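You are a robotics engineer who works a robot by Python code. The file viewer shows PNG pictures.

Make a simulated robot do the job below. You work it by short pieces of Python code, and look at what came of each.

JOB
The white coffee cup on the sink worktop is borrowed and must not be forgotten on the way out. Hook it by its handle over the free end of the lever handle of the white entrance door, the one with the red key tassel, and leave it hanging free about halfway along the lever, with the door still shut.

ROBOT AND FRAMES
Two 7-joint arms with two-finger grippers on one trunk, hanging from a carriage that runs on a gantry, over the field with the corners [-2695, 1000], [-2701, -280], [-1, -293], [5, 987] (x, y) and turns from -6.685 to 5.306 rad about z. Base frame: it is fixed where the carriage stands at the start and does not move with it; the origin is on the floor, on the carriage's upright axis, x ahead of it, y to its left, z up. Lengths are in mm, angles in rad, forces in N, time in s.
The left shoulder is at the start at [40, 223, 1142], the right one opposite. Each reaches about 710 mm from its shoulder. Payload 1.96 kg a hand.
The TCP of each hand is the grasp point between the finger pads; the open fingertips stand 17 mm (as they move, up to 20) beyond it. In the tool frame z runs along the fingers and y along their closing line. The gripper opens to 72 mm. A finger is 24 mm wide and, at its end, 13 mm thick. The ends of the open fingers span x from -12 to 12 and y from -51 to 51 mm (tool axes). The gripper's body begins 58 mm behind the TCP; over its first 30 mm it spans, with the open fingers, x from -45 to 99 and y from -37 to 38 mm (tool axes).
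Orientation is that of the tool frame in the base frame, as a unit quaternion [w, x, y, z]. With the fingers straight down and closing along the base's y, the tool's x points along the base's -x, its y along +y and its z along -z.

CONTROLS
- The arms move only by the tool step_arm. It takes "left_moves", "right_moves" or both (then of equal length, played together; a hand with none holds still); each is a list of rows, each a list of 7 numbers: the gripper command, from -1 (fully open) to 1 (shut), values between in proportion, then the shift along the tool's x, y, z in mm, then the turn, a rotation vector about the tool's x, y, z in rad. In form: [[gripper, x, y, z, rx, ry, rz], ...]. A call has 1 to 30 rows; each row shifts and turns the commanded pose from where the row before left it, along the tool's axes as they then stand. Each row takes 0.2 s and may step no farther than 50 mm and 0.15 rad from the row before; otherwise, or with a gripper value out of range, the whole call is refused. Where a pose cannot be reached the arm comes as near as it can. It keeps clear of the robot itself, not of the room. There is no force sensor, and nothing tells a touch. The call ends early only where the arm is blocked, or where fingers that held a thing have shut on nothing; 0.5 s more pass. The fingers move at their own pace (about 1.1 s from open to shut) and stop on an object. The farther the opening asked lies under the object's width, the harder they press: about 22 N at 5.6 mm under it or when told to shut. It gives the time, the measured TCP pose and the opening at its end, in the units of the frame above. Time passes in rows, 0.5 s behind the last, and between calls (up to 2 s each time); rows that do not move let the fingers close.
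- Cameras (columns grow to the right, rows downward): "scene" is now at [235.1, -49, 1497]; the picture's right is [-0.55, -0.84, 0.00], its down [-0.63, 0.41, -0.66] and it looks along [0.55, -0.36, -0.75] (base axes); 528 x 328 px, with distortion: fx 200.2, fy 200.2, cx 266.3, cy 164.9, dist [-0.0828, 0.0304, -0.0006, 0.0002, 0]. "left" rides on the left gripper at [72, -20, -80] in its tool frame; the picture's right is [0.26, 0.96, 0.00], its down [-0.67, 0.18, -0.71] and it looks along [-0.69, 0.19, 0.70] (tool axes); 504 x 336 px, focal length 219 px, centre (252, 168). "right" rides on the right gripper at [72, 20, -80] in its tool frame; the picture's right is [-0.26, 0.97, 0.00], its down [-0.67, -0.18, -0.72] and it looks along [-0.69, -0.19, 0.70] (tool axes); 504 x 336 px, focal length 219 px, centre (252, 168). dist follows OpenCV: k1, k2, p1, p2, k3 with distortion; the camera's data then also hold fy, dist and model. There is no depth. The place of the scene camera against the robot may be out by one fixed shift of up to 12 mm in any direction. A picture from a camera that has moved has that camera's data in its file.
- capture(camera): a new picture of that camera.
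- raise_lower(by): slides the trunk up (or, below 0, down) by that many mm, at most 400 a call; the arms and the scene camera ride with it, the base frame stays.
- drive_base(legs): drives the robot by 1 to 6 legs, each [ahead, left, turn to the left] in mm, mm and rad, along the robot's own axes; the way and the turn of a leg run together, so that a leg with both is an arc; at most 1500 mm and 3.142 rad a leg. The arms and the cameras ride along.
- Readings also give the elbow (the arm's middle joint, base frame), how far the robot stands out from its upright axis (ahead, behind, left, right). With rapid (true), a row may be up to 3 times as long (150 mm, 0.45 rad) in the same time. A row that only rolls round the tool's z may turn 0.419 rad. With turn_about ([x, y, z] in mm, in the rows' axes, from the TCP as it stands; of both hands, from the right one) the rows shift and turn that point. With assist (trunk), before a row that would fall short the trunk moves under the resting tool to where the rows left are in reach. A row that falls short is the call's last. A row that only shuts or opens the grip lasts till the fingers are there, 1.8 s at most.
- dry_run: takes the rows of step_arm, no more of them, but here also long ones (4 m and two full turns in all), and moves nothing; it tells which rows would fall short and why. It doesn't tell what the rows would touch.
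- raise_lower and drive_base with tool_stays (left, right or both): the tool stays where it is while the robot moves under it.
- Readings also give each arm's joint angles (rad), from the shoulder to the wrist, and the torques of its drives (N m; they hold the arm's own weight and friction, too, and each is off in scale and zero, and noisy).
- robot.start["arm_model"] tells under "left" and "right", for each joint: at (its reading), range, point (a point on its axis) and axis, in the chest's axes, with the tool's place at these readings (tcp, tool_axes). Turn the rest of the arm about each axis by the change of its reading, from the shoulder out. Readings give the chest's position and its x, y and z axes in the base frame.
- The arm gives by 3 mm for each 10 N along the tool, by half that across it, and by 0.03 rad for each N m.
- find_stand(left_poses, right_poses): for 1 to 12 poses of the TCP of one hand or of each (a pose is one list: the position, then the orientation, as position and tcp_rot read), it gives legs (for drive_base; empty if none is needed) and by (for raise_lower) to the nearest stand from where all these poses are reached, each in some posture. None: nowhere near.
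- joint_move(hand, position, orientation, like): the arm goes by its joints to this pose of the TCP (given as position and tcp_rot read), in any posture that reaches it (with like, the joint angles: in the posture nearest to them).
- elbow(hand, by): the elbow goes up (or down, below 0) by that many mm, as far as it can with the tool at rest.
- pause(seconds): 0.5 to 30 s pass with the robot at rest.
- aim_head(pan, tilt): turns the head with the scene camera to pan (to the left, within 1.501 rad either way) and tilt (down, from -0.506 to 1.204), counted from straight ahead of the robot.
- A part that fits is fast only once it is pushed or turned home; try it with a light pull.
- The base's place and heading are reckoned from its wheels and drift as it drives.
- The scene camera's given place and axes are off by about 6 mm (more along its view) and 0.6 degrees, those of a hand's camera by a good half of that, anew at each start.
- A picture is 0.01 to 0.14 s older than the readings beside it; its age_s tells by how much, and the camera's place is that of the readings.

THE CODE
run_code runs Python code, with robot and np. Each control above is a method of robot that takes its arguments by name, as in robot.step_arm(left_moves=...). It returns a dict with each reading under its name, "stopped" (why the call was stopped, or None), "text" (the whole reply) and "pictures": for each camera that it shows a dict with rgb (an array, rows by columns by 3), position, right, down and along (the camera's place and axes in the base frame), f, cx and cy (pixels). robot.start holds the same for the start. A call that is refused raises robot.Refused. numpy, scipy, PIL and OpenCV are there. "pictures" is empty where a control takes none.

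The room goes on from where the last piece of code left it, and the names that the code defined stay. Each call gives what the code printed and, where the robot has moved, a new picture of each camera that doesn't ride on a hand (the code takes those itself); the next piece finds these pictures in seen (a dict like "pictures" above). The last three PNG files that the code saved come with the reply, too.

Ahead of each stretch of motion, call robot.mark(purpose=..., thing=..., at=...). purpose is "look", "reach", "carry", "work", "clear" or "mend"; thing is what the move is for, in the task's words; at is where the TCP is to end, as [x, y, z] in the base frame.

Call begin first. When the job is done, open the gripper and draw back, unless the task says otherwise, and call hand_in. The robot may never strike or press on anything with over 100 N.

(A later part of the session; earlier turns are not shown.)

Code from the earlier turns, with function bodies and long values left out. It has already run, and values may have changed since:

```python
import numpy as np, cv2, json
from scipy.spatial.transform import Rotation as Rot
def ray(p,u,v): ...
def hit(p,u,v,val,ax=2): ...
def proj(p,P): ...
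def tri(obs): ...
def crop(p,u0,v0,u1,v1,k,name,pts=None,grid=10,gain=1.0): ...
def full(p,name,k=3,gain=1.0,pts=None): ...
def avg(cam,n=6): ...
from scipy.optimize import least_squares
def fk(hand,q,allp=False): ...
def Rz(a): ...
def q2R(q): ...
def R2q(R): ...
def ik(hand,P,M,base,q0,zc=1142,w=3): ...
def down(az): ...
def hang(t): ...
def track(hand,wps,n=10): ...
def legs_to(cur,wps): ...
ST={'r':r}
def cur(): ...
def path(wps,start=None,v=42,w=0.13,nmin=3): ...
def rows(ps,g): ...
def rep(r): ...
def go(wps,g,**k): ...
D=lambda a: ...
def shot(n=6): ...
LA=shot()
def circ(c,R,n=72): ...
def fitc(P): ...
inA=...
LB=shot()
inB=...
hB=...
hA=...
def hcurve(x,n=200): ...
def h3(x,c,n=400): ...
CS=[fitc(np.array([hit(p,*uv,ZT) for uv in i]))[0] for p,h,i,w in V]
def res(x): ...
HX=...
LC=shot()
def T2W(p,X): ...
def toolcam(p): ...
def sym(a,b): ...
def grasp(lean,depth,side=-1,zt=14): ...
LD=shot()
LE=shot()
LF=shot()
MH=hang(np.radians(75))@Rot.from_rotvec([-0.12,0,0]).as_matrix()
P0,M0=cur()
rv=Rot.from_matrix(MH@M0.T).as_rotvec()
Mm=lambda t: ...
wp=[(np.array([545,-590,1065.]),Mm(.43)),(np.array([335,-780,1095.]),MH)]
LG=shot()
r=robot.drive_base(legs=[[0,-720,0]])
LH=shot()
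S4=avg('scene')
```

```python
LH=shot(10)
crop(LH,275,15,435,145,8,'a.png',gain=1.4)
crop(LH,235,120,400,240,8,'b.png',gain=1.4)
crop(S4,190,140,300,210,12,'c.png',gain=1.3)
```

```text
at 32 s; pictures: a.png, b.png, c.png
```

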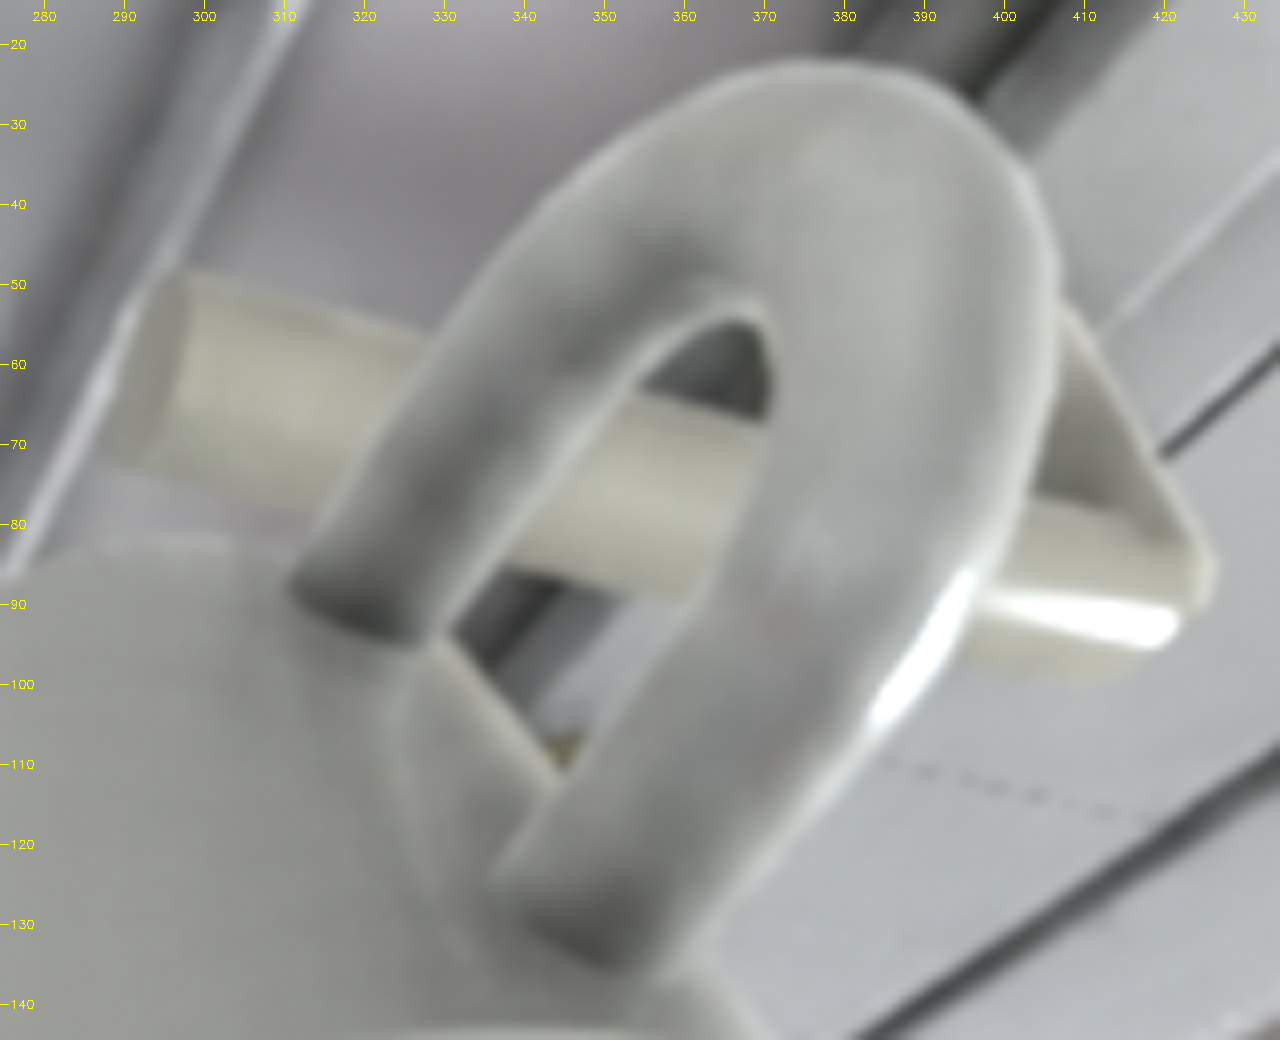

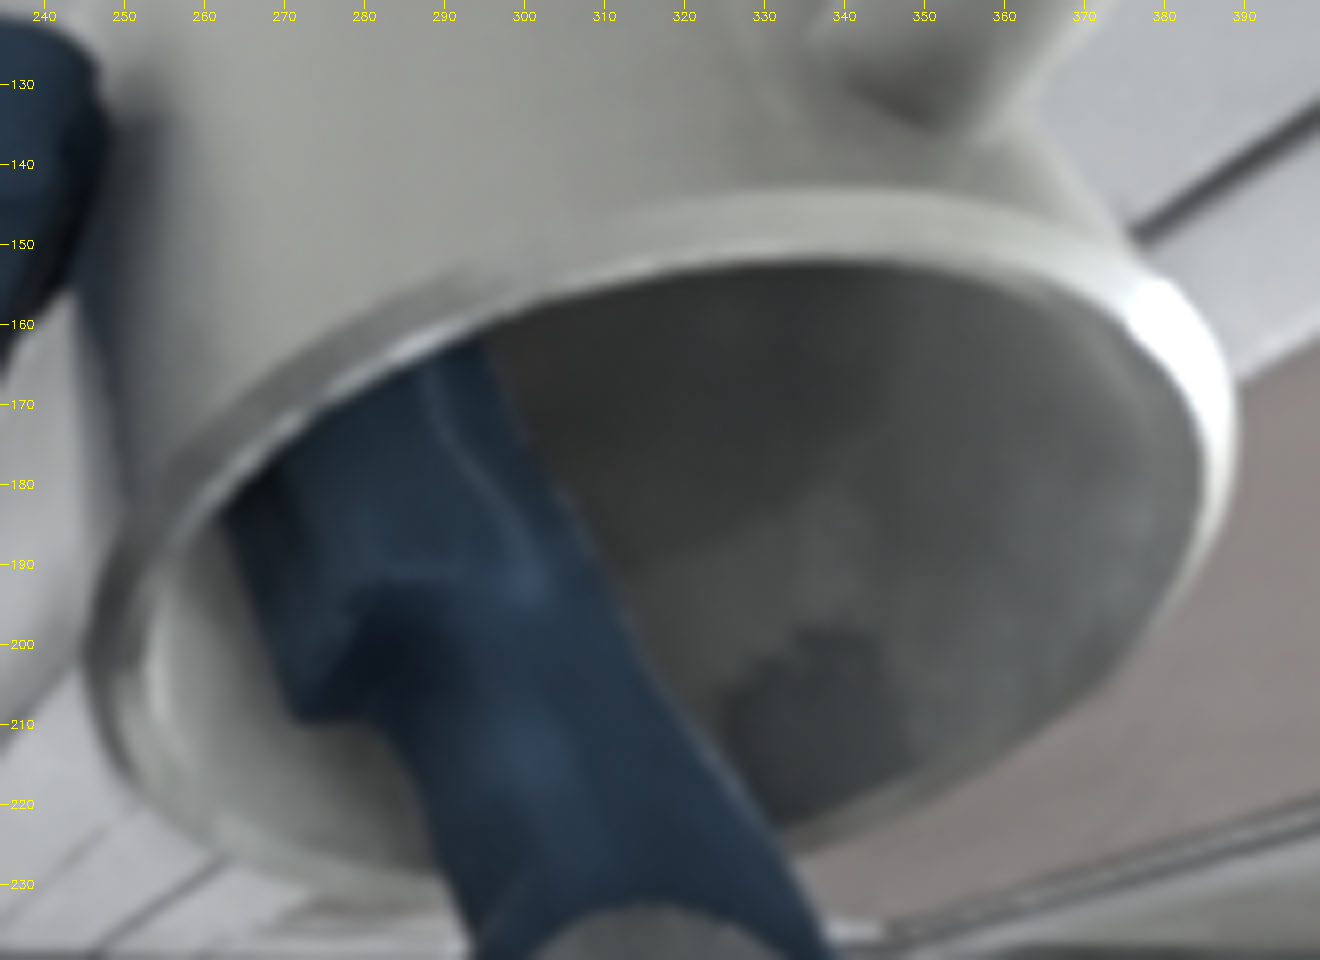

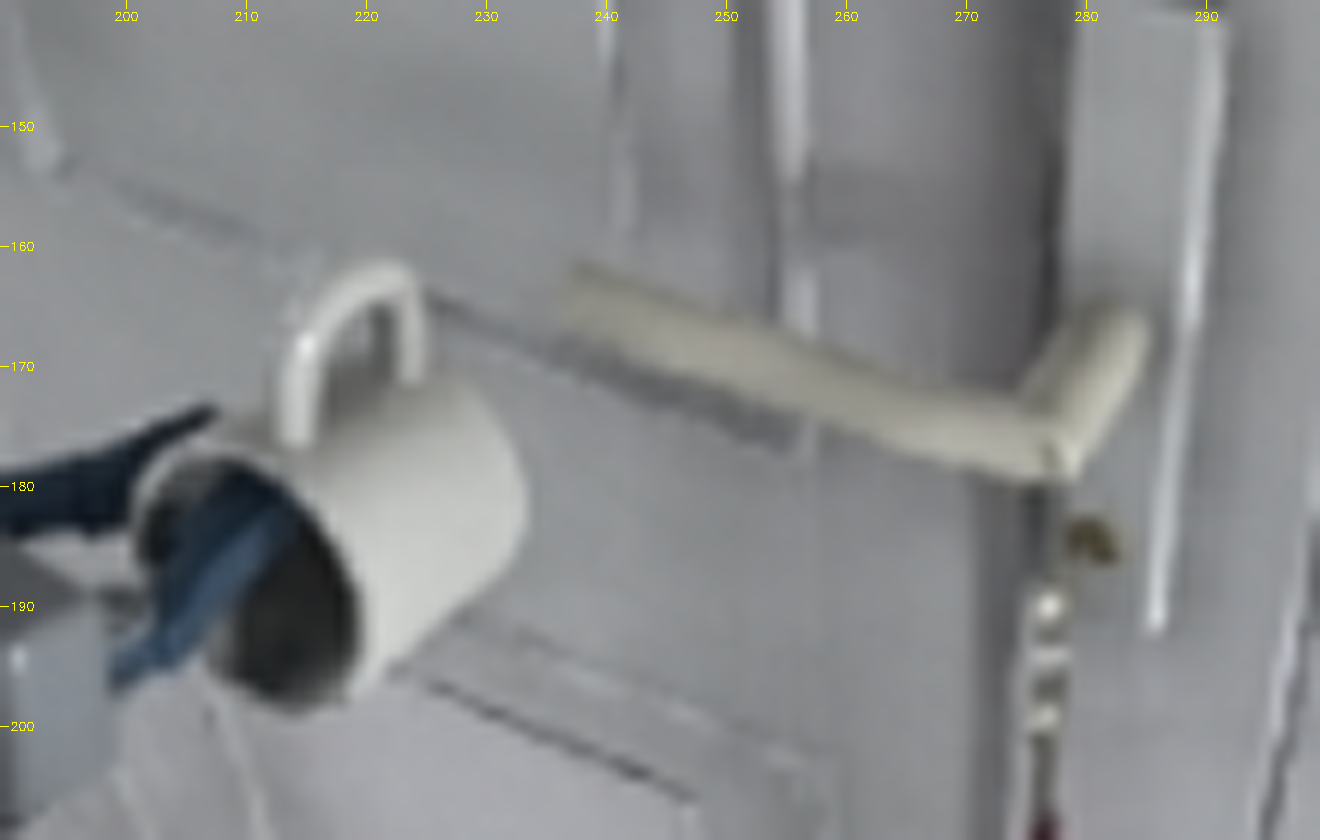

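```python
OB={
'A':dict(p=LA,h=hA,rim=inA[:4],body=[(276.5,180),(277,195)]),
'B':dict(p=LB,h=hB,rim=inB[2:7]+[(187.8,152),(266.3,154),(191,164),(231,181),(256,173.5),(262.5,166)],body=[(262.5,120),(264.3,138)]),
'C':dict(p=LC,h=[(294,19.5),(287.5,40.5),(280.5,60.5),(269.5,21.5),(260,56.5),(261.5,20.5),(257.5,37.5)],rim=[(218.2,88.9),(234.5,79.8),(252,77),(272,81),(285,88.9),(306,119.5),(300.8,139.5),(282,158.2),(250.8,166),(220.8,158.9),(200.8,139.5),(193.5,119.5)],body=[(294,66),(301,87),(210,71),(201,91)]),
'D':dict(p=LD,h=[(312.5,76.5),(322.5,58),(334.5,40),(348.5,25.5),(364.5,15),(378.5,12),(392.5,16.5),(403.5,27.5),(408,42.5),(405.5,63.5),(397.5,86.5),(382.5,108.5),(367.5,127.5),(333,84),(344.5,65.5),(356.5,51),(365.5,46.5),(370,56.5),(366.5,75.5),(358.5,90.5),(349,104)],
  rim=[(278.5,173.5),(300.5,161.5),(324.5,153),(348.5,150),(368.5,153),(394.5,169.5),(389.5,185.5),(374.5,202.5),(354.5,215),(336.5,222),(294.5,228),(268.5,224.5),(254.5,214.5),(251.5,204.5)],body=[(244.5,134.5),(247.5,164.5),(250,192.5),(333,87),(347.5,104),(368.5,130),(379.5,144.5)]),
'H':dict(p=LH,h=[(312.6,82.6),(320.8,68.2),(328.2,56.4),(342,40.1),(354.5,30.1),(367,23.5),(378.2,21.8),(390.8,24.5),(402,34.2),(407,47.6),(406.6,62),(403.2,75.8),(395,94.5),(380.8,112.6),(363.2,130),(331.4,93),(337.6,85),(345.8,73.2),(354.5,62.6),(362,56.4),(367.2,54.5),(371,62),(369.5,72),(362,88.2),(348.2,107)],
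  rim=[(263.2,182),(277,170.1),(293.2,161.4),(314.5,154.5),(337,152),(357,153.9),(389.1,170.8),(386.4,187),(375.8,202.6),(357,216.4),(335.8,226.1),(287,234.2),(264.5,230.1),(249.5,218.2),(245.1,202)],body=[(331,93.9),(344.5,110.8),(363.9,134.5),(375.1,147.6),(243.9,160.8),(245.1,184.5)]),
'S':dict(p=S4,h=[(212.6,172),(214,166.3),(217.5,162.8),(221.7,161.2),(224.4,164),(225,169),(216.1,171),(218,166.8),(221,164.3),(222.3,168)],rim=[(207.8,177.7),(214.5,182),(219.1,191.2),(200.6,182.8),(207.4,196.2),(213.7,199.2)],body=[(222.8,195.2),(230.3,189.1)])}
def prep(o):
    for k in('h','rim','body'): o['r'+k]=np.array([ray(o['p'],*uv)[1] for uv in o[k]])
for o in OB.values(): prep(o)
def hc(sh,n=60):
    a,b,h,e,sk=sh[3:8];t=np.linspace(-np.pi/2,np.pi/2,n)
    k=(np.abs(np.cos(t))**e+np.abs(np.sin(t))**e)**(-1/e);x=k*np.cos(t);y=k*np.sin(t)
    return np.stack([29+a*x,0*x,h+b*y+sk*x],1)
def rdist(o,d,C):
    A=np.cross(C[None]-o,d[:,None]);a=A[:,:-1];e=A[:,1:]-a
    t=np.clip(-(a*e).sum(2)/((e*e).sum(2)+1e-12),0,1);return np.linalg.norm(a+t[...,None]*e,axis=2).min(1)
def vres(o,P,M,sh,dt=np.zeros(3),dR=np.eye(3)):
    c=M.T@(o['p']['position']+dt-P);f=lambda k:o['r'+k]@dR.T@M
    A=np.array([1,sh[8]/sh[9],1]);d=f('h')*A;d/=np.linalg.norm(d,axis=1)[:,None]
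    r1=(rdist(c*A,d,hc(sh))/sh[8]-1)*5
    C=circ([0,0,sh[1]],sh[0],90);r2=rdist(c,f('rim'),np.r_[C,C[:1]])-sh[1]
    d=f('body');t=-(d[:,:2]@c[:2])/(d[:,:2]**2).sum(1);X=c+t[:,None]*d
    r3=np.linalg.norm(X[:,:2],axis=1)-(sh[0]+sh[1]-sh[2]*X[:,2]/60)
    return np.r_[r1,r2,r3]/(0.15+0.5*np.linalg.norm(c)/219)
rv=lambda v:Rot.from_rotvec(v).as_matrix()
MH0=hang(np.radians(75));PH0=LH['P']+MH0@[0,32.5,-17]
def allres(x):
    sh=x[:10];out=[];dt=x[20:23];dr=x[23:26]
    for i,k in enumerate('ABCD'):
        Mt=OB[k]['p']['M'];out.append(vres(OB[k],x[10:13],down(x[13]),sh,Mt@dt+x[29+3*i:32+3*i],rv(Mt@dr)))
    P=x[14:17];M=rv(x[17:20])@MH0;Mt=LH['M']
    out+=[vres(OB['H'],P,M,sh,Mt@dt,rv(Mt@dr)),vres(OB['S'],P,M,sh,x[26:29]),(dt-[0,2.3,0])/[2,.8,2],dr/.005,x[26:29]/10,x[29:]/.6]
    return np.concatenate(out)
x0=np.r_[31.2,1.9,.5,35,19.6,29,2.7,0,4.5,5.8,695,-403,970,np.radians(214),PH0,0,0,0,np.zeros(21)]
F=least_squares(allres,x0,x_scale='jac',loss='soft_l1');x=F.x
sd=np.sqrt(np.diag(np.linalg.inv(F.jac.T@F.jac)))
np.set_printoptions(suppress=True,linewidth=150)
print(F.fun.std());print('shape',x[:10].round(2),sd[:10].round(2));print(x[10:14].round(2));print('in hand',x[14:20].round(3),sd[14:20].round(3));print('cam',x[20:26].round(3),'scene',x[26:29].round(1));print(x[29:].round(1))
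SH=x[:10].copy();DT=x[20:23].copy();DR=x[23:26].copy();DS=x[26:29].copy();PCH=x[14:17].copy();MCH=rv(x[17:20])@MH0
def fix(p):
    q=dict(p);Rr=rv(p['M']@DR);q['position']=p['position']+p['M']@DT
    for k in('right','down','along'):q[k]=Rr@p[k]
    return q
def fixs(p):
    q=dict(p);q['position']=p['position']+DS;return q
CT=LH['M'].T@(PCH-LH['P']);CM=LH['M'].T@MCH;print('cup in tool',CT.round(1),Rot.from_matrix(CM).as_rotvec().round(3))
print('end',tri([(fix(LH),292.6,60),(fixs(S4),236.8,164)]))
print('elbow',tri([(fix(LH),416,87.5),(fixs(S4),276.6,176.3)]))
mod=np.r_[hc(SH),circ([0,0,SH[1]],SH[0]),circ([0,0,64],31)]
crop(LH,235,10,435,240,5,'a.png',gain=1.3,pts=proj(fix(LH),mod@MCH.T+PCH))
crop(S4,190,140,300,210,12,'c.png',gain=1.3,pts=proj(fixs(S4),mod@MCH.T+PCH))
```

```text
1.0444378779055639
shape [31.42  2.03  1.67 33.73 18.72 31.19  2.81 -2.58  5.42  5.54] [0.28 0.18 0.3  0.6  0.32 0.51 0.13 0.62 0.17 0.13]
[ 692.6  -401.53  972.62    3.74]
in hand [-414.937 -758.616 1101.47     0.039   -0.051   -0.047] [0.92  2.033 1.537 0.007 0.01  0.006]
cam [ 2.477  1.762 -0.233  0.002 -0.004 -0.008] scene [ -0.3   4.5 -13.3]
[-0.3  0.8 -0.1 -0.1 -0.7 -0.1  0.5  0.3 -0.1  0.  -0.4  0.3]
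cup in tool [  0.   35.5 -19.3] [ 0.087 -0.037  0.062]
end (array([-421.93416741, -874.98825627, 1093.76971775]), [1.2, 1.2])
elbow (array([-547.20838695, -879.59043541, 1095.43967445]), [0.6, 0.6])
at 32 s; pictures: a.png, c.png
```

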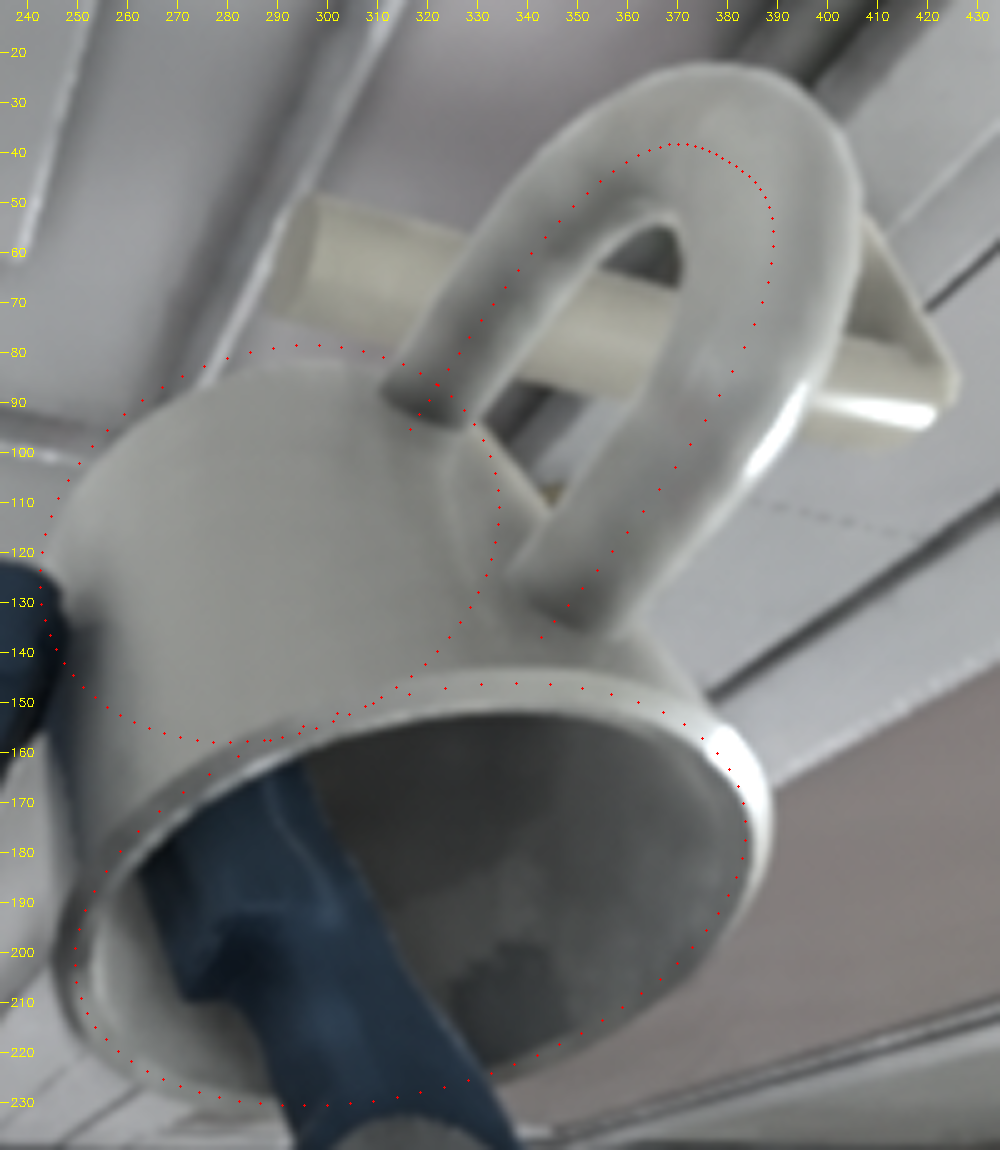

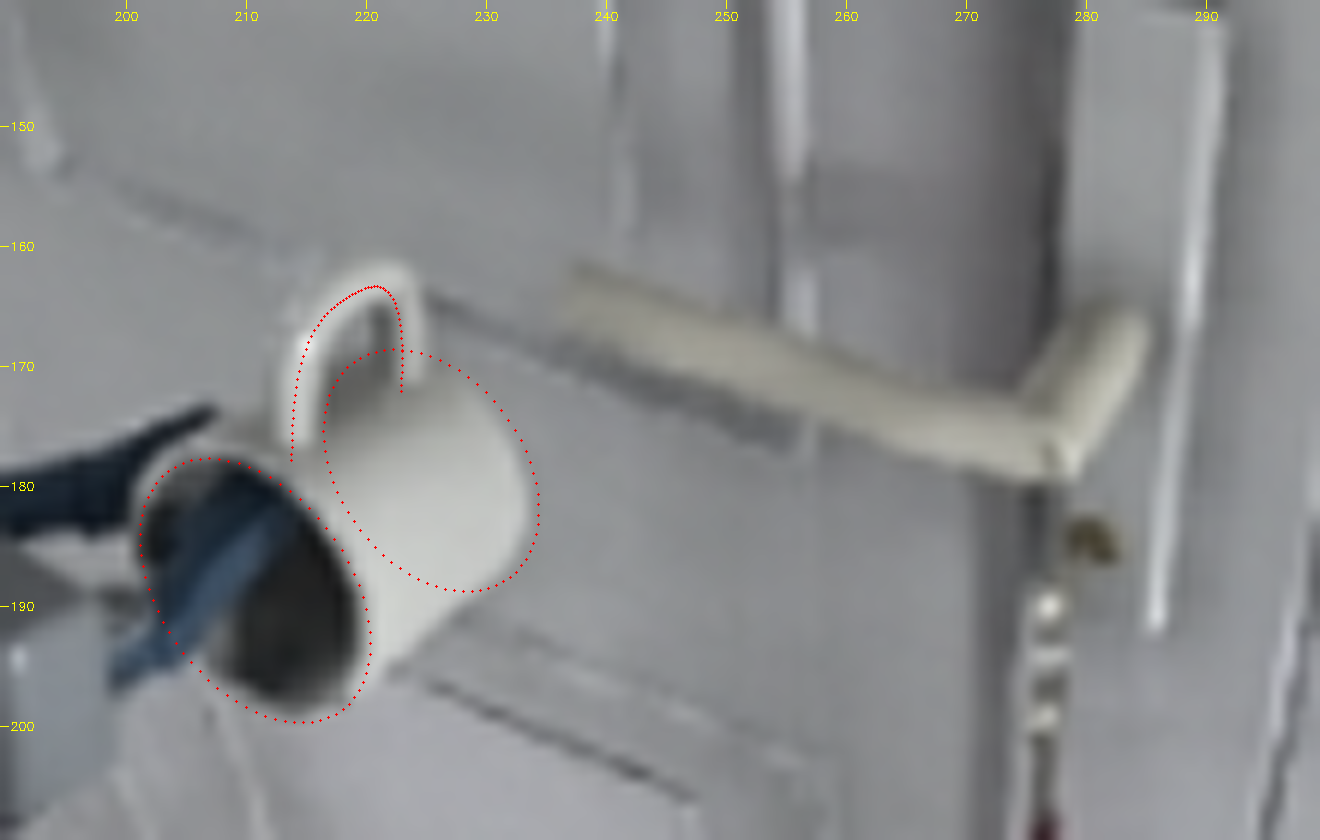

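```python
HC=np.array([45,0,30.]);HT=CT+CM@HC;print('hole in tool',HT, 'now',LH['P']+LH['M']@HT)
MT=hang(np.radians(75))@CM.T
tgt=np.array([-390,-874,1094.])-MT@HT;print(tgt)
robot.mark(purpose="carry",thing="white coffee cup",at=tgt.round().tolist())
r=go([(tgt,MT)],1,v=22)
LI=shot(10);S5=avg('scene')
full(LI,'l.png',2,gain=1.3)
crop(LI,300,10,504,170,7,'a.png',gain=1.4)
crop(S5,200,135,300,205,12,'c.png',gain=1.3)
```

```text
hole in tool [43.87013712 35.54357894 12.29518868] now [-418.66289896 -800.5037789  1135.47781721]
[-356.36893198 -854.64755    1051.18013846]
stopped None
clock 34.1
left_position [-356.4, -854.4, 1050.7]
left_tcp_rot [-0.476, -0.553, 0.553, -0.403]
left_opening 4.3
left_joint angles [2.318, 0.45, -0.319, 1.606, -0.702, 0.513, 2.609]
left_joint torques [12.94, -6.64, 1.13, -5.18, -1.14, 1.15, -0.07]
left_elbow [-388.4, -510.4, 1277.4]
chest position [-728.4, -285.8, 1141.8]
robot x, y, heading [-731.7, -285.9, -1.567]
err [-0.   0.2 -0.5] [ 0.003  -0.0001  0.0053] 7
at 34 s; pictures: scene, l.png, a.png, c.png
```

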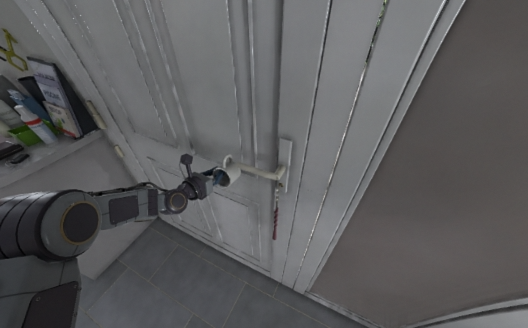

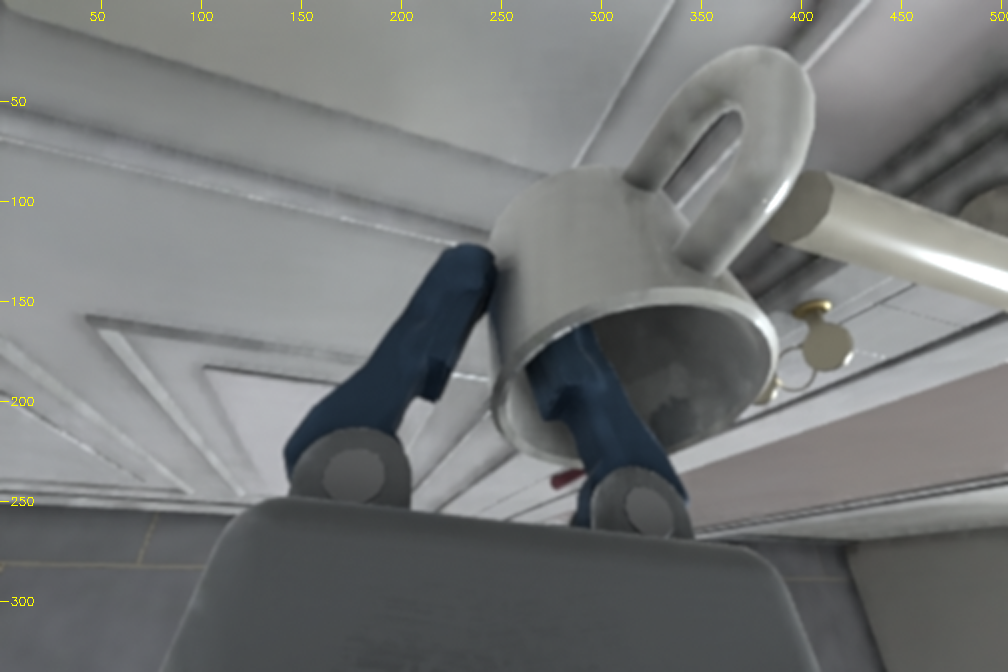

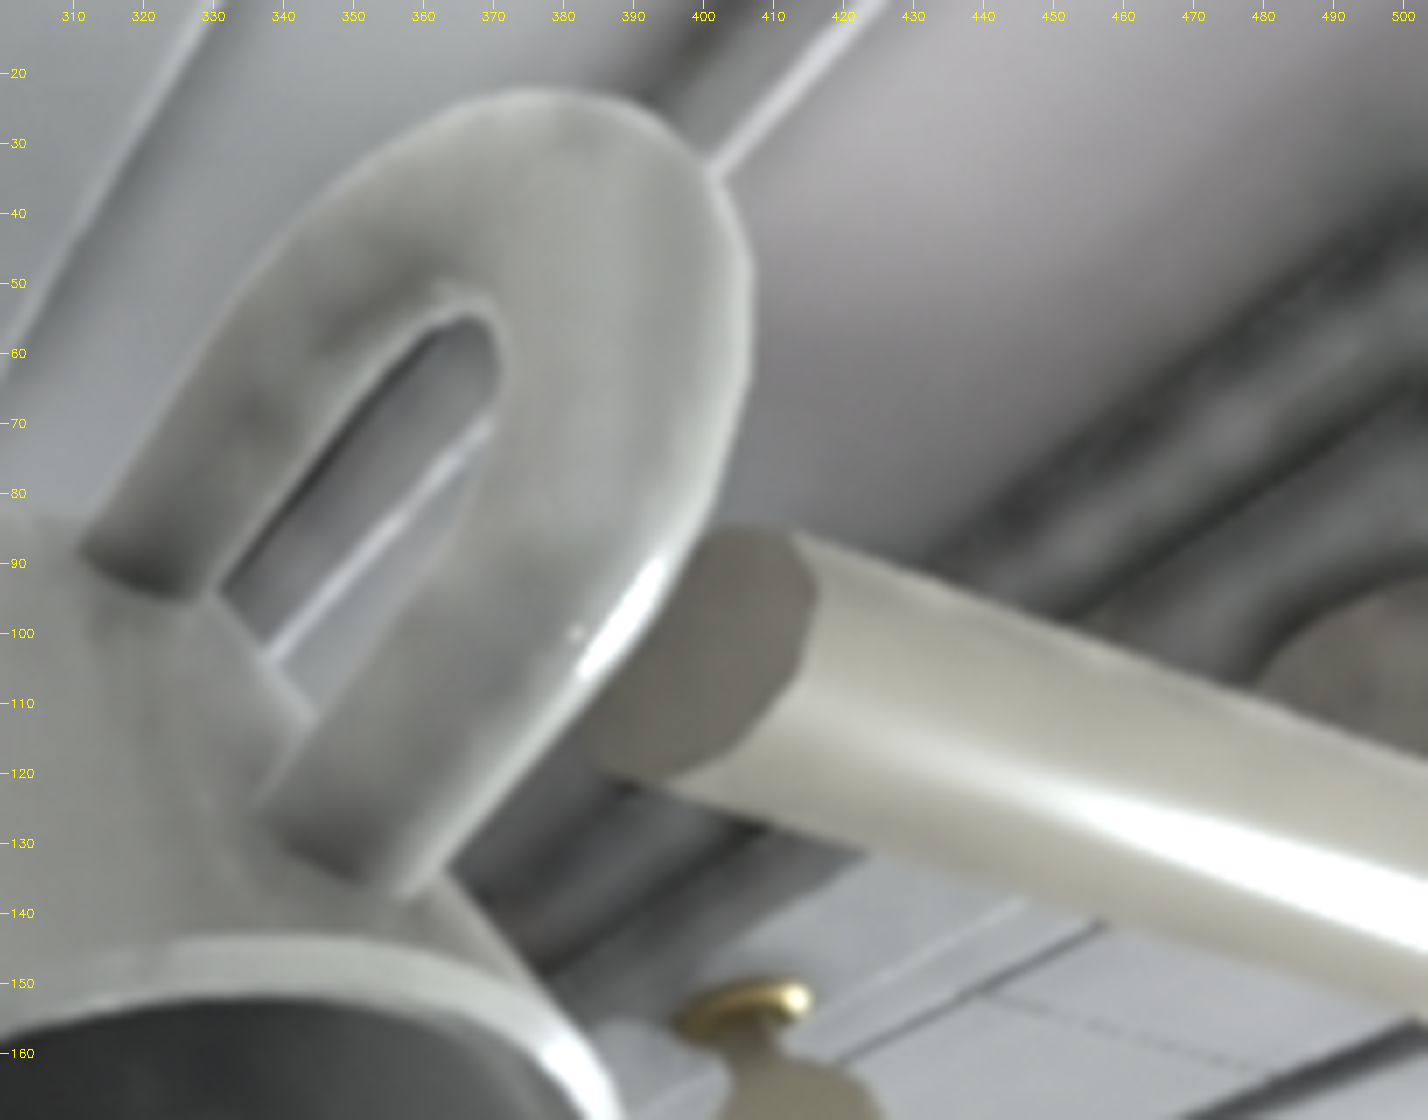

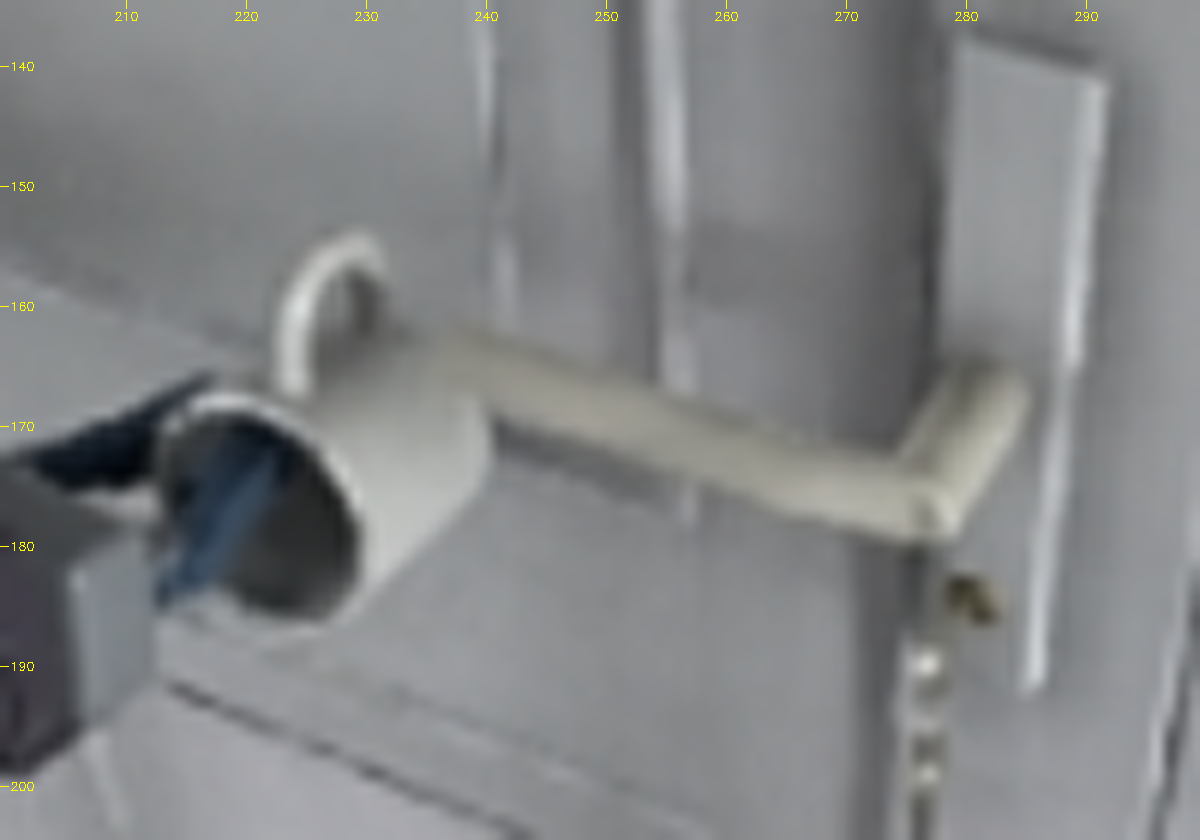

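```python
fH,fI,fS=fix(LH),fix(LI),fixs(S4)
ef=[(404.5,84.4),(412.4,85.5),(416.4,94.5),(413.8,106.6),(404.5,116.9),(393.8,121.6),(385.2,119.5),(383.1,111.6)]
E=np.array([hit(fI,*uv,-422,0) for uv in ef]);print(E.round(1))
c=(E[0]+E[5]+E[1]+E[6]+E[2]+E[7])/6;uc=proj(fI,c)[0];print(c,uc,np.linalg.norm(E-c,axis=1).round(1))
print('HI',tri([(fH,292.6,60),(fI,*uc)]));print('IS',tri([(fS,236.8,164),(fI,*uc)]));print('HIS',tri([(fH,292.6,60),(fS,236.8,164),(fI,*uc)]))
print('hole',LI['P']+LI['M']@HT)
sil=[(fI,[(412.4,85.5),(452.4,99),(503.5,119),(393.8,122.4),(423.8,131.4),(456.6,141.2),(502,154.5)],1/.4),
(fH,[(298,48.3),(328,56),(355,63),(369.5,67),(404,75.8),(290,72),(312,78.5),(338,85),(360,89.5),(396,98),(410,99.3)],1/.6),
(fS,[(238,161.2),(250,165.5),(260,169.2),(270,172.2),(240,168),(250,171.7),(260,175.3),(270,178.4)],1/1.2)]
def lev(x,t): return np.stack([x[0]-125*t,x[1]+x[3]*t+x[4]*t*t,x[2]+x[5]*t+x[6]*t*t],1)
def lres(x):
    C=lev(x,np.linspace(-.1,1.1,40));out=[]
    for p,uvs,w in sil: out.append(w*(rdist(p['position'],np.array([ray(p,*uv)[1] for uv in uvs]),C)-x[7]))
    out+=[(proj(fH,x[:3])[0]-[292.6,60])/.6,(proj(fI,x[:3])[0]-uc)/.6,(proj(fS,x[:3])[0]-[236.8,164])/.8]
    return np.concatenate(out)
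G=least_squares(lres,[-422,-875,1094,-4,0,1,0,9]);LX=G.x;print(LX.round(2),G.fun.std());print(lev(LX,np.linspace(0,1,9)).round(1))
cupw=lambda p,X:(X@CM.T+CT)@p['M'].T+p['P']
crop(S5,200,135,300,205,12,'c.png',gain=1.3,pts=proj(fixs(S5),np.r_[cupw(LI,mod),lev(LX,np.linspace(0,1,20))]))
crop(LI,235,10,504,240,5,'a.png',gain=1.4,pts=proj(fI,np.r_[cupw(LI,mod),lev(LX,np.linspace(0,1,20))]))
# clearance map of the lever's centre in the hole
H2=hc(SH,300)[:,[0,2]]
print('     ',np.arange(24,37,2))
for rr in range(40,52): print(rr,np.array([min(np.linalg.norm(H2-[rr,zz],axis=1).min()-SH[8],rr-32.7)-LX[7] for zz in range(24,37,2)]).round(1))
```

```text
[[-422.  -885.3 1097.9]
 [-422.  -881.4 1100.5]
 [-422.  -875.7 1100.2]
 [-422.  -871.1 1097.1]
 [-422.  -869.5 1091.8]
 [-422.  -871.  1086.5]
 [-422.  -875.5 1083.1]
 [-422.  -880.6 1083.6]]
[-422.         -878.24753653 1091.96497814] [398.59231935 103.40243853] [9.2 9.1 8.6 8.8 8.8 9.  9.3 8.7]
HI (array([-424.7416683 , -880.21121933, 1089.99627543]), [0.7, 0.7])
IS (array([-420.48069854, -877.0623649 , 1092.85736286]), [0.2, 0.2])
HIS (array([-421.46291331, -876.47400794, 1092.72264315]), [1.8, 1.1, 1.0])
hole [-389.93305341 -874.06120642 1093.45602753]
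[-423.64 -879.16 1090.98   19.99  -24.66   13.61  -15.45    8.94] 1.4422532537807764
[[-423.6 -879.2 1091. ]
 [-439.3 -877.  1092.4]
 [-454.9 -875.7 1093.4]
 [-470.5 -875.1 1093.9]
 [-486.1 -875.3 1093.9]
 [-501.8 -876.3 1093.5]
 [-517.4 -878.  1092.5]
 [-533.  -880.5 1091.1]
 [-548.6 -883.8 1089.1]]
      [24 26 28 30 32 34 36]
40 [-2.3 -1.6 -1.6 -1.6 -1.6 -1.6 -1.8]
41 [-2.3 -0.6 -0.6 -0.6 -0.6 -0.6 -1.9]
42 [-2.3 -0.3  0.4  0.4  0.4 -0.2 -2.2]
43 [-2.3 -0.3  1.4  1.4  1.4 -0.5 -2.4]
44 [-2.4 -0.4  1.6  2.4  1.2 -0.7 -2.6]
45 [-2.5 -0.5  1.5  2.7  0.9 -1.  -2.9]
46 [-2.6 -0.6  1.3  2.3  0.5 -1.4 -3.2]
47 [-2.8 -0.8  1.1  1.4  0.  -1.8 -3.6]
48 [-3.  -1.   0.4  0.4 -0.5 -2.2 -4. ]
49 [-3.2 -1.3 -0.6 -0.6 -1.1 -2.7 -4.4]
50 [-3.5 -1.7 -1.6 -1.6 -1.9 -3.2 -4.9]
51 [-3.9 -2.7 -2.6 -2.6 -2.8 -3.9 -5.4]
at 34 s; pictures: c.png, a.png
```

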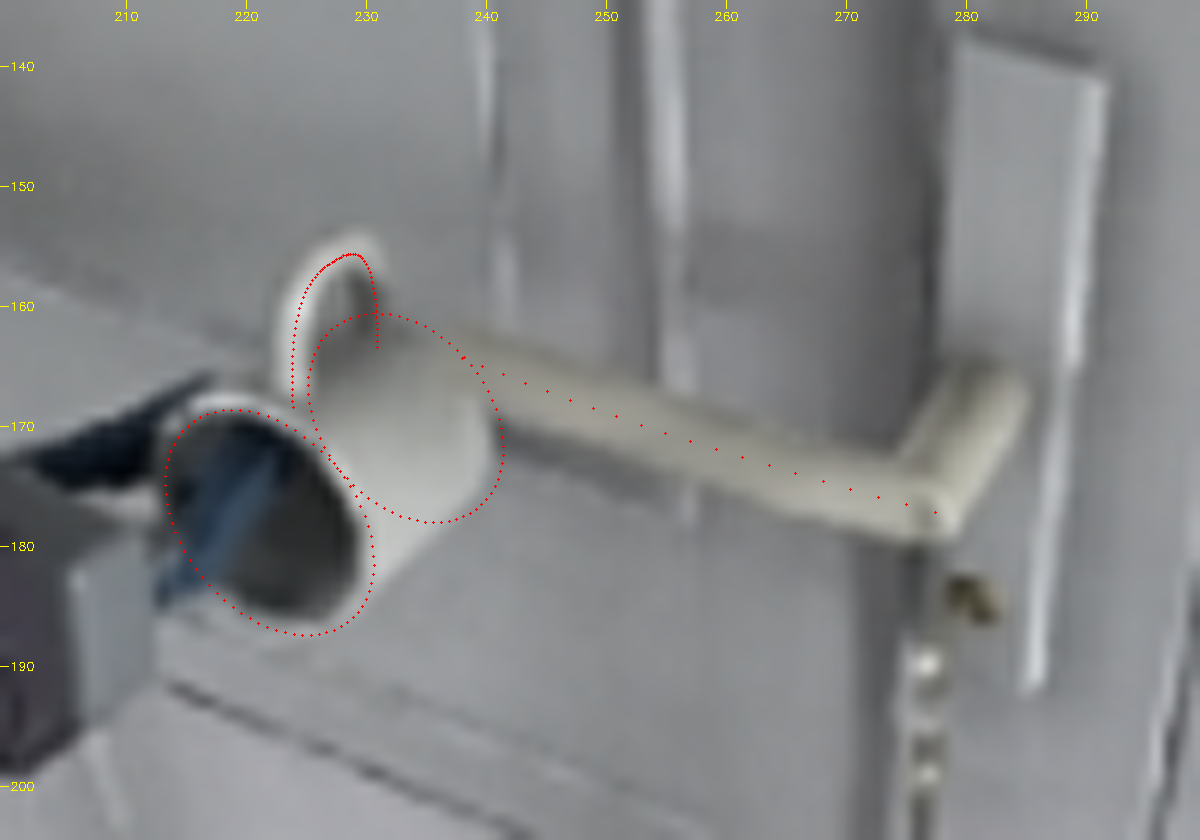

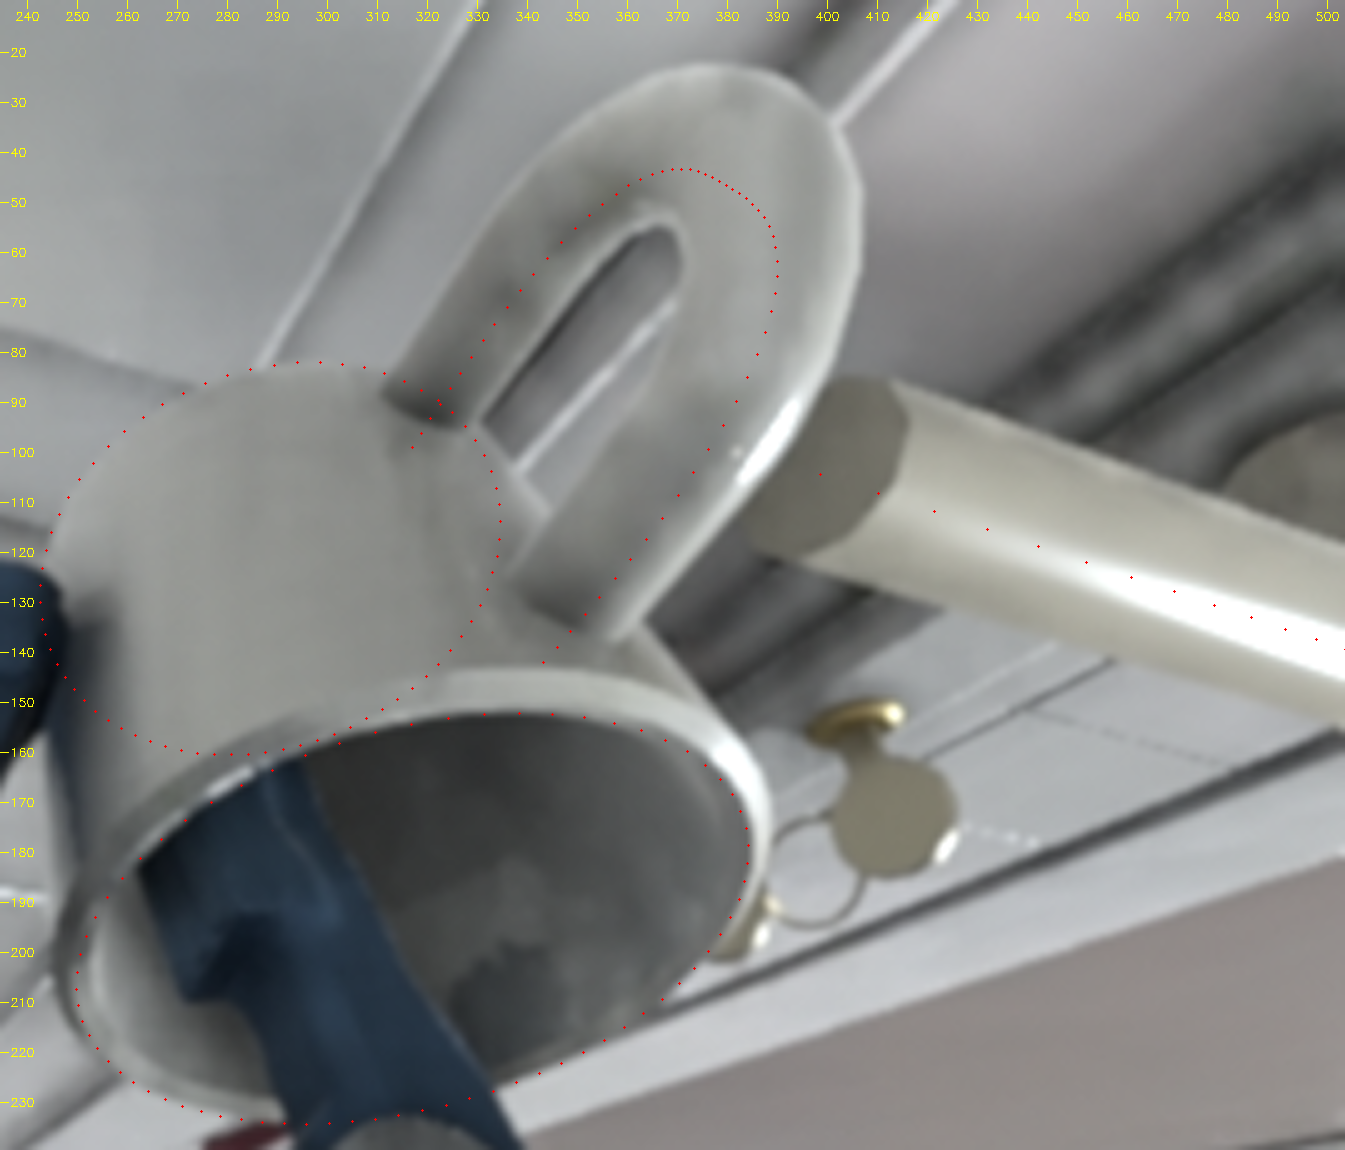

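```python
def camR(p):
    U,_,Vt=np.linalg.svd(np.stack([p['right'],p['down'],p['along']],1));return U@Vt
R00=camR(toolcam(LA))
for n,p in zip('ABCDEFGHI',(LA,LB,LC,LD,LE,LF,LG,LH,LI)):
    t=toolcam(p);print(n,t['position'].round(1),Rot.from_matrix(camR(t)@R00.T).as_rotvec().round(4))
print(S4['position'],S5['position'],S4['along'],S5['along'])
CC=camR(fH).T@(PCH-fH['position']);CR=camR(fH).T@MCH
def cupc(f,X): return (np.array(X)@CR.T+CC)@camR(f).T+f['position']
def incup(f,X): return ((np.array(X)-f['position'])@camR(f)-CC)@CR
print('hole',cupc(fI,HC),'cup rot',Rot.from_matrix(camR(fI)@CR@MH0.T).as_rotvec())
print(incup(fI,lev(LX,np.linspace(0,.6,5))).round(1))
for xx in (-419,-420.5,-422,-423.5,-425): print(xx,incup(fI,hit(fI,*uc,xx,0)).round(1))
# joint fit using the head picture in which cup and lever are side by side
OB['T']=dict(p=S5,h=[(222.4,163),(223.3,158.8),(226,155.4),(229.3,153.8),(231.6,156.5),(225.4,162),(226.8,158.8),(229,156.7)],rim=[(218.5,168.7),(225,172),(229.3,179.5),(212.6,173.3),(218.2,184),(224,186.2)],body=[(231.2,182.3),(237.5,177)]);prep(OB['T'])
Pc=cupc(fI,[0,0,0]);Mc=camR(fI)@CR
g=least_squares(lambda d:np.r_[vres(OB['T'],Pc,Mc,SH,d),(d-DS)/4],DS,loss='soft_l1');print('scene shift',g.x,DS)
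fT=dict(S5);fT['position']=S5['position']+g.x
X,e=tri([(fT,236.8,164),(fI,*uc)]);print(X,e,incup(fI,X))
# lever axis as the cut of the two view planes
def plane(p,a,b):
    n=np.cross(ray(p,*a)[1],ray(p,*b)[1]);return n/np.linalg.norm(n)
n1=plane(fI,(412.4,85.5),(503.5,119))+plane(fI,(393.8,122.4),(502,154.5));n1/=np.linalg.norm(n1)
for uv in [(240,165),(250,168.6),(260,172.2),(270,175.3)]:
    o,d=ray(fT,*uv);X=o+d*((fI['position']-o)@n1)/(d@n1);print(X.round(1),incup(fI,X).round(1))
crop(S5,215,148,290,190,16,'c.png',gain=1.3,pts=proj(fT,cupc(fI,np.r_[mod,[[45,y,30] for y in range(0,150,5)]])))
```

```text
A [ 72.5 -18.6 -79.6] [0. 0. 0.]
B [ 72.7 -18.3 -78.1] [-0.0019 -0.0009 -0.0003]
C [ 73.3 -20.9 -78.6] [-0.0022  0.0005  0.0012]
D [ 71.4 -18.1 -78.5] [-0.0013  0.0005  0.0013]
E [ 73.4 -17.6 -79.1] [-0.0013 -0.001  -0.0003]
F [ 71.1 -18.7 -80.6] [-0.004  -0.0028  0.    ]
G [ 70.9 -18.3 -80.5] [ 0.0005  0.002  -0.0009]
H [ 70.9 -18.2 -80.4] [-0.      0.0026 -0.0019]
I [ 72.5 -18.8 -78.5] [-0.0026 -0.0005 -0.0009]
[-687.  -530.9 1506.4] [-687.4 -530.9 1506.4] [ 0.3189 -0.6574 -0.6828] [ 0.3187 -0.6573 -0.6829]
hole [-389.58159255 -876.07489294 1094.23455159] cup rot [ 0.00585739 -0.00076733  0.00234344]
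[[ 42.7  34.1  33.8]
 [ 43.7  52.8  30.9]
 [ 44.3  71.6  29.3]
 [ 44.5  90.3  29. ]
 [ 44.4 109.1  29.9]]
-419 [44.2 29.4 29.7]
-420.5 [43.8 30.9 31.1]
-422 [43.4 32.4 32.6]
-423.5 [43.  33.9 34.1]
-425 [42.6 35.4 35.5]
scene shift [ -2.39680562   4.49629897 -11.45203852] [ -0.25202868   4.53913062 -13.2652366 ]
[-421.88250293 -878.58163049 1092.35405694] [0.5, 0.5] [43.85354351 32.30813676 32.83526746]
[-430.9 -881.7 1090.1] [42.5 41.4 36.4]
[-466.  -879.9 1091.7] [43.6 76.4 34.1]
[-499.5 -878.1 1093.2] [ 44.6 109.9  32. ]
[-529.8 -880.1 1092.4] [ 44.4 140.2  34. ]
at 34 s; pictures: c.png
```

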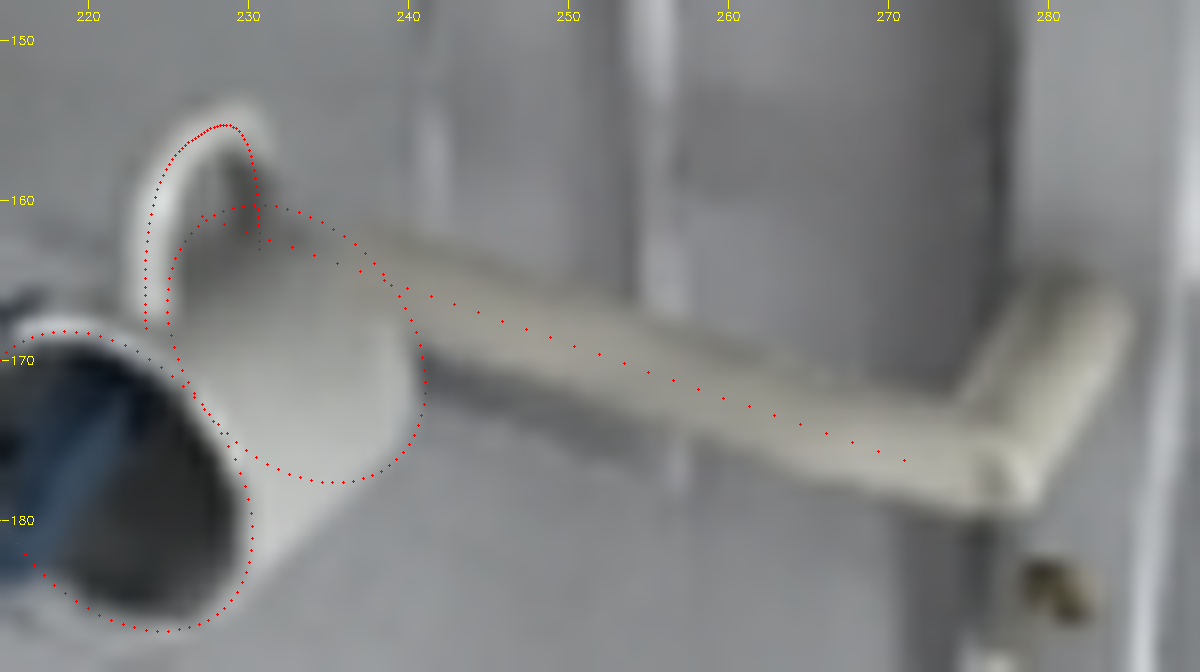

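```python
def rel(dc,n,g=1):
    d=CM@np.array(dc,float);w=np.minimum(np.minimum(np.arange(1,n+1),np.arange(n,0,-1)),2.);w=w/w.sum()
    r=robot.step_arm(left_moves=[[g,*[float(x) for x in d*k],0,0,0] for k in w]);ST['r']=r;rep(r);return r
robot.mark(purpose="carry",thing="white coffee cup",at=[-453,-856,1047])
r=rel([-1.5,27,3.6],4)
LJ=shot(10);fJ=fix(LJ);S6=avg('scene')
print('cam moved',(fJ['position']-fI['position'])@camR(fI)@CR)
print(incup(fJ,lev(LX,np.linspace(0,.6,5))).round(1))
ring=lambda c:np.array([[c[0],c[1]+9*np.cos(a),c[2]+9*np.sin(a)] for a in np.linspace(0,6.28,30)])
crop(LJ,300,10,504,170,7,'a.png',gain=1.4,pts=proj(fJ,np.r_[cupc(fJ,mod),ring(LX[:3])]))
crop(S6,215,148,290,200,16,'c.png',gain=1.3)
```

```text
stopped None
clock 35.2
left_position [-384.3, -857.9, 1048.9]
left_tcp_rot [-0.475, -0.553, 0.554, -0.402]
left_opening 4.3
left_joint angles [2.318, 0.391, -0.278, 1.655, -0.648, 0.576, 2.641]
left_joint torques [14.03, -6.78, 1.09, -5.35, -1.03, 1.08, -0.08]
left_elbow [-400.6, -517.0, 1284.5]
chest position [-728.4, -285.9, 1142.2]
robot x, y, heading [-731.7, -285.9, -1.567]
cam moved [-2.38801412 25.30946841  2.56968583]
[[45.1  8.6 31.3]
 [46.1 27.3 28.5]
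 [46.7 46.1 27. ]
 [47.  64.8 26.7]
 [46.8 83.6 27.6]]
at 35 s; pictures: scene, a.png, c.png
```

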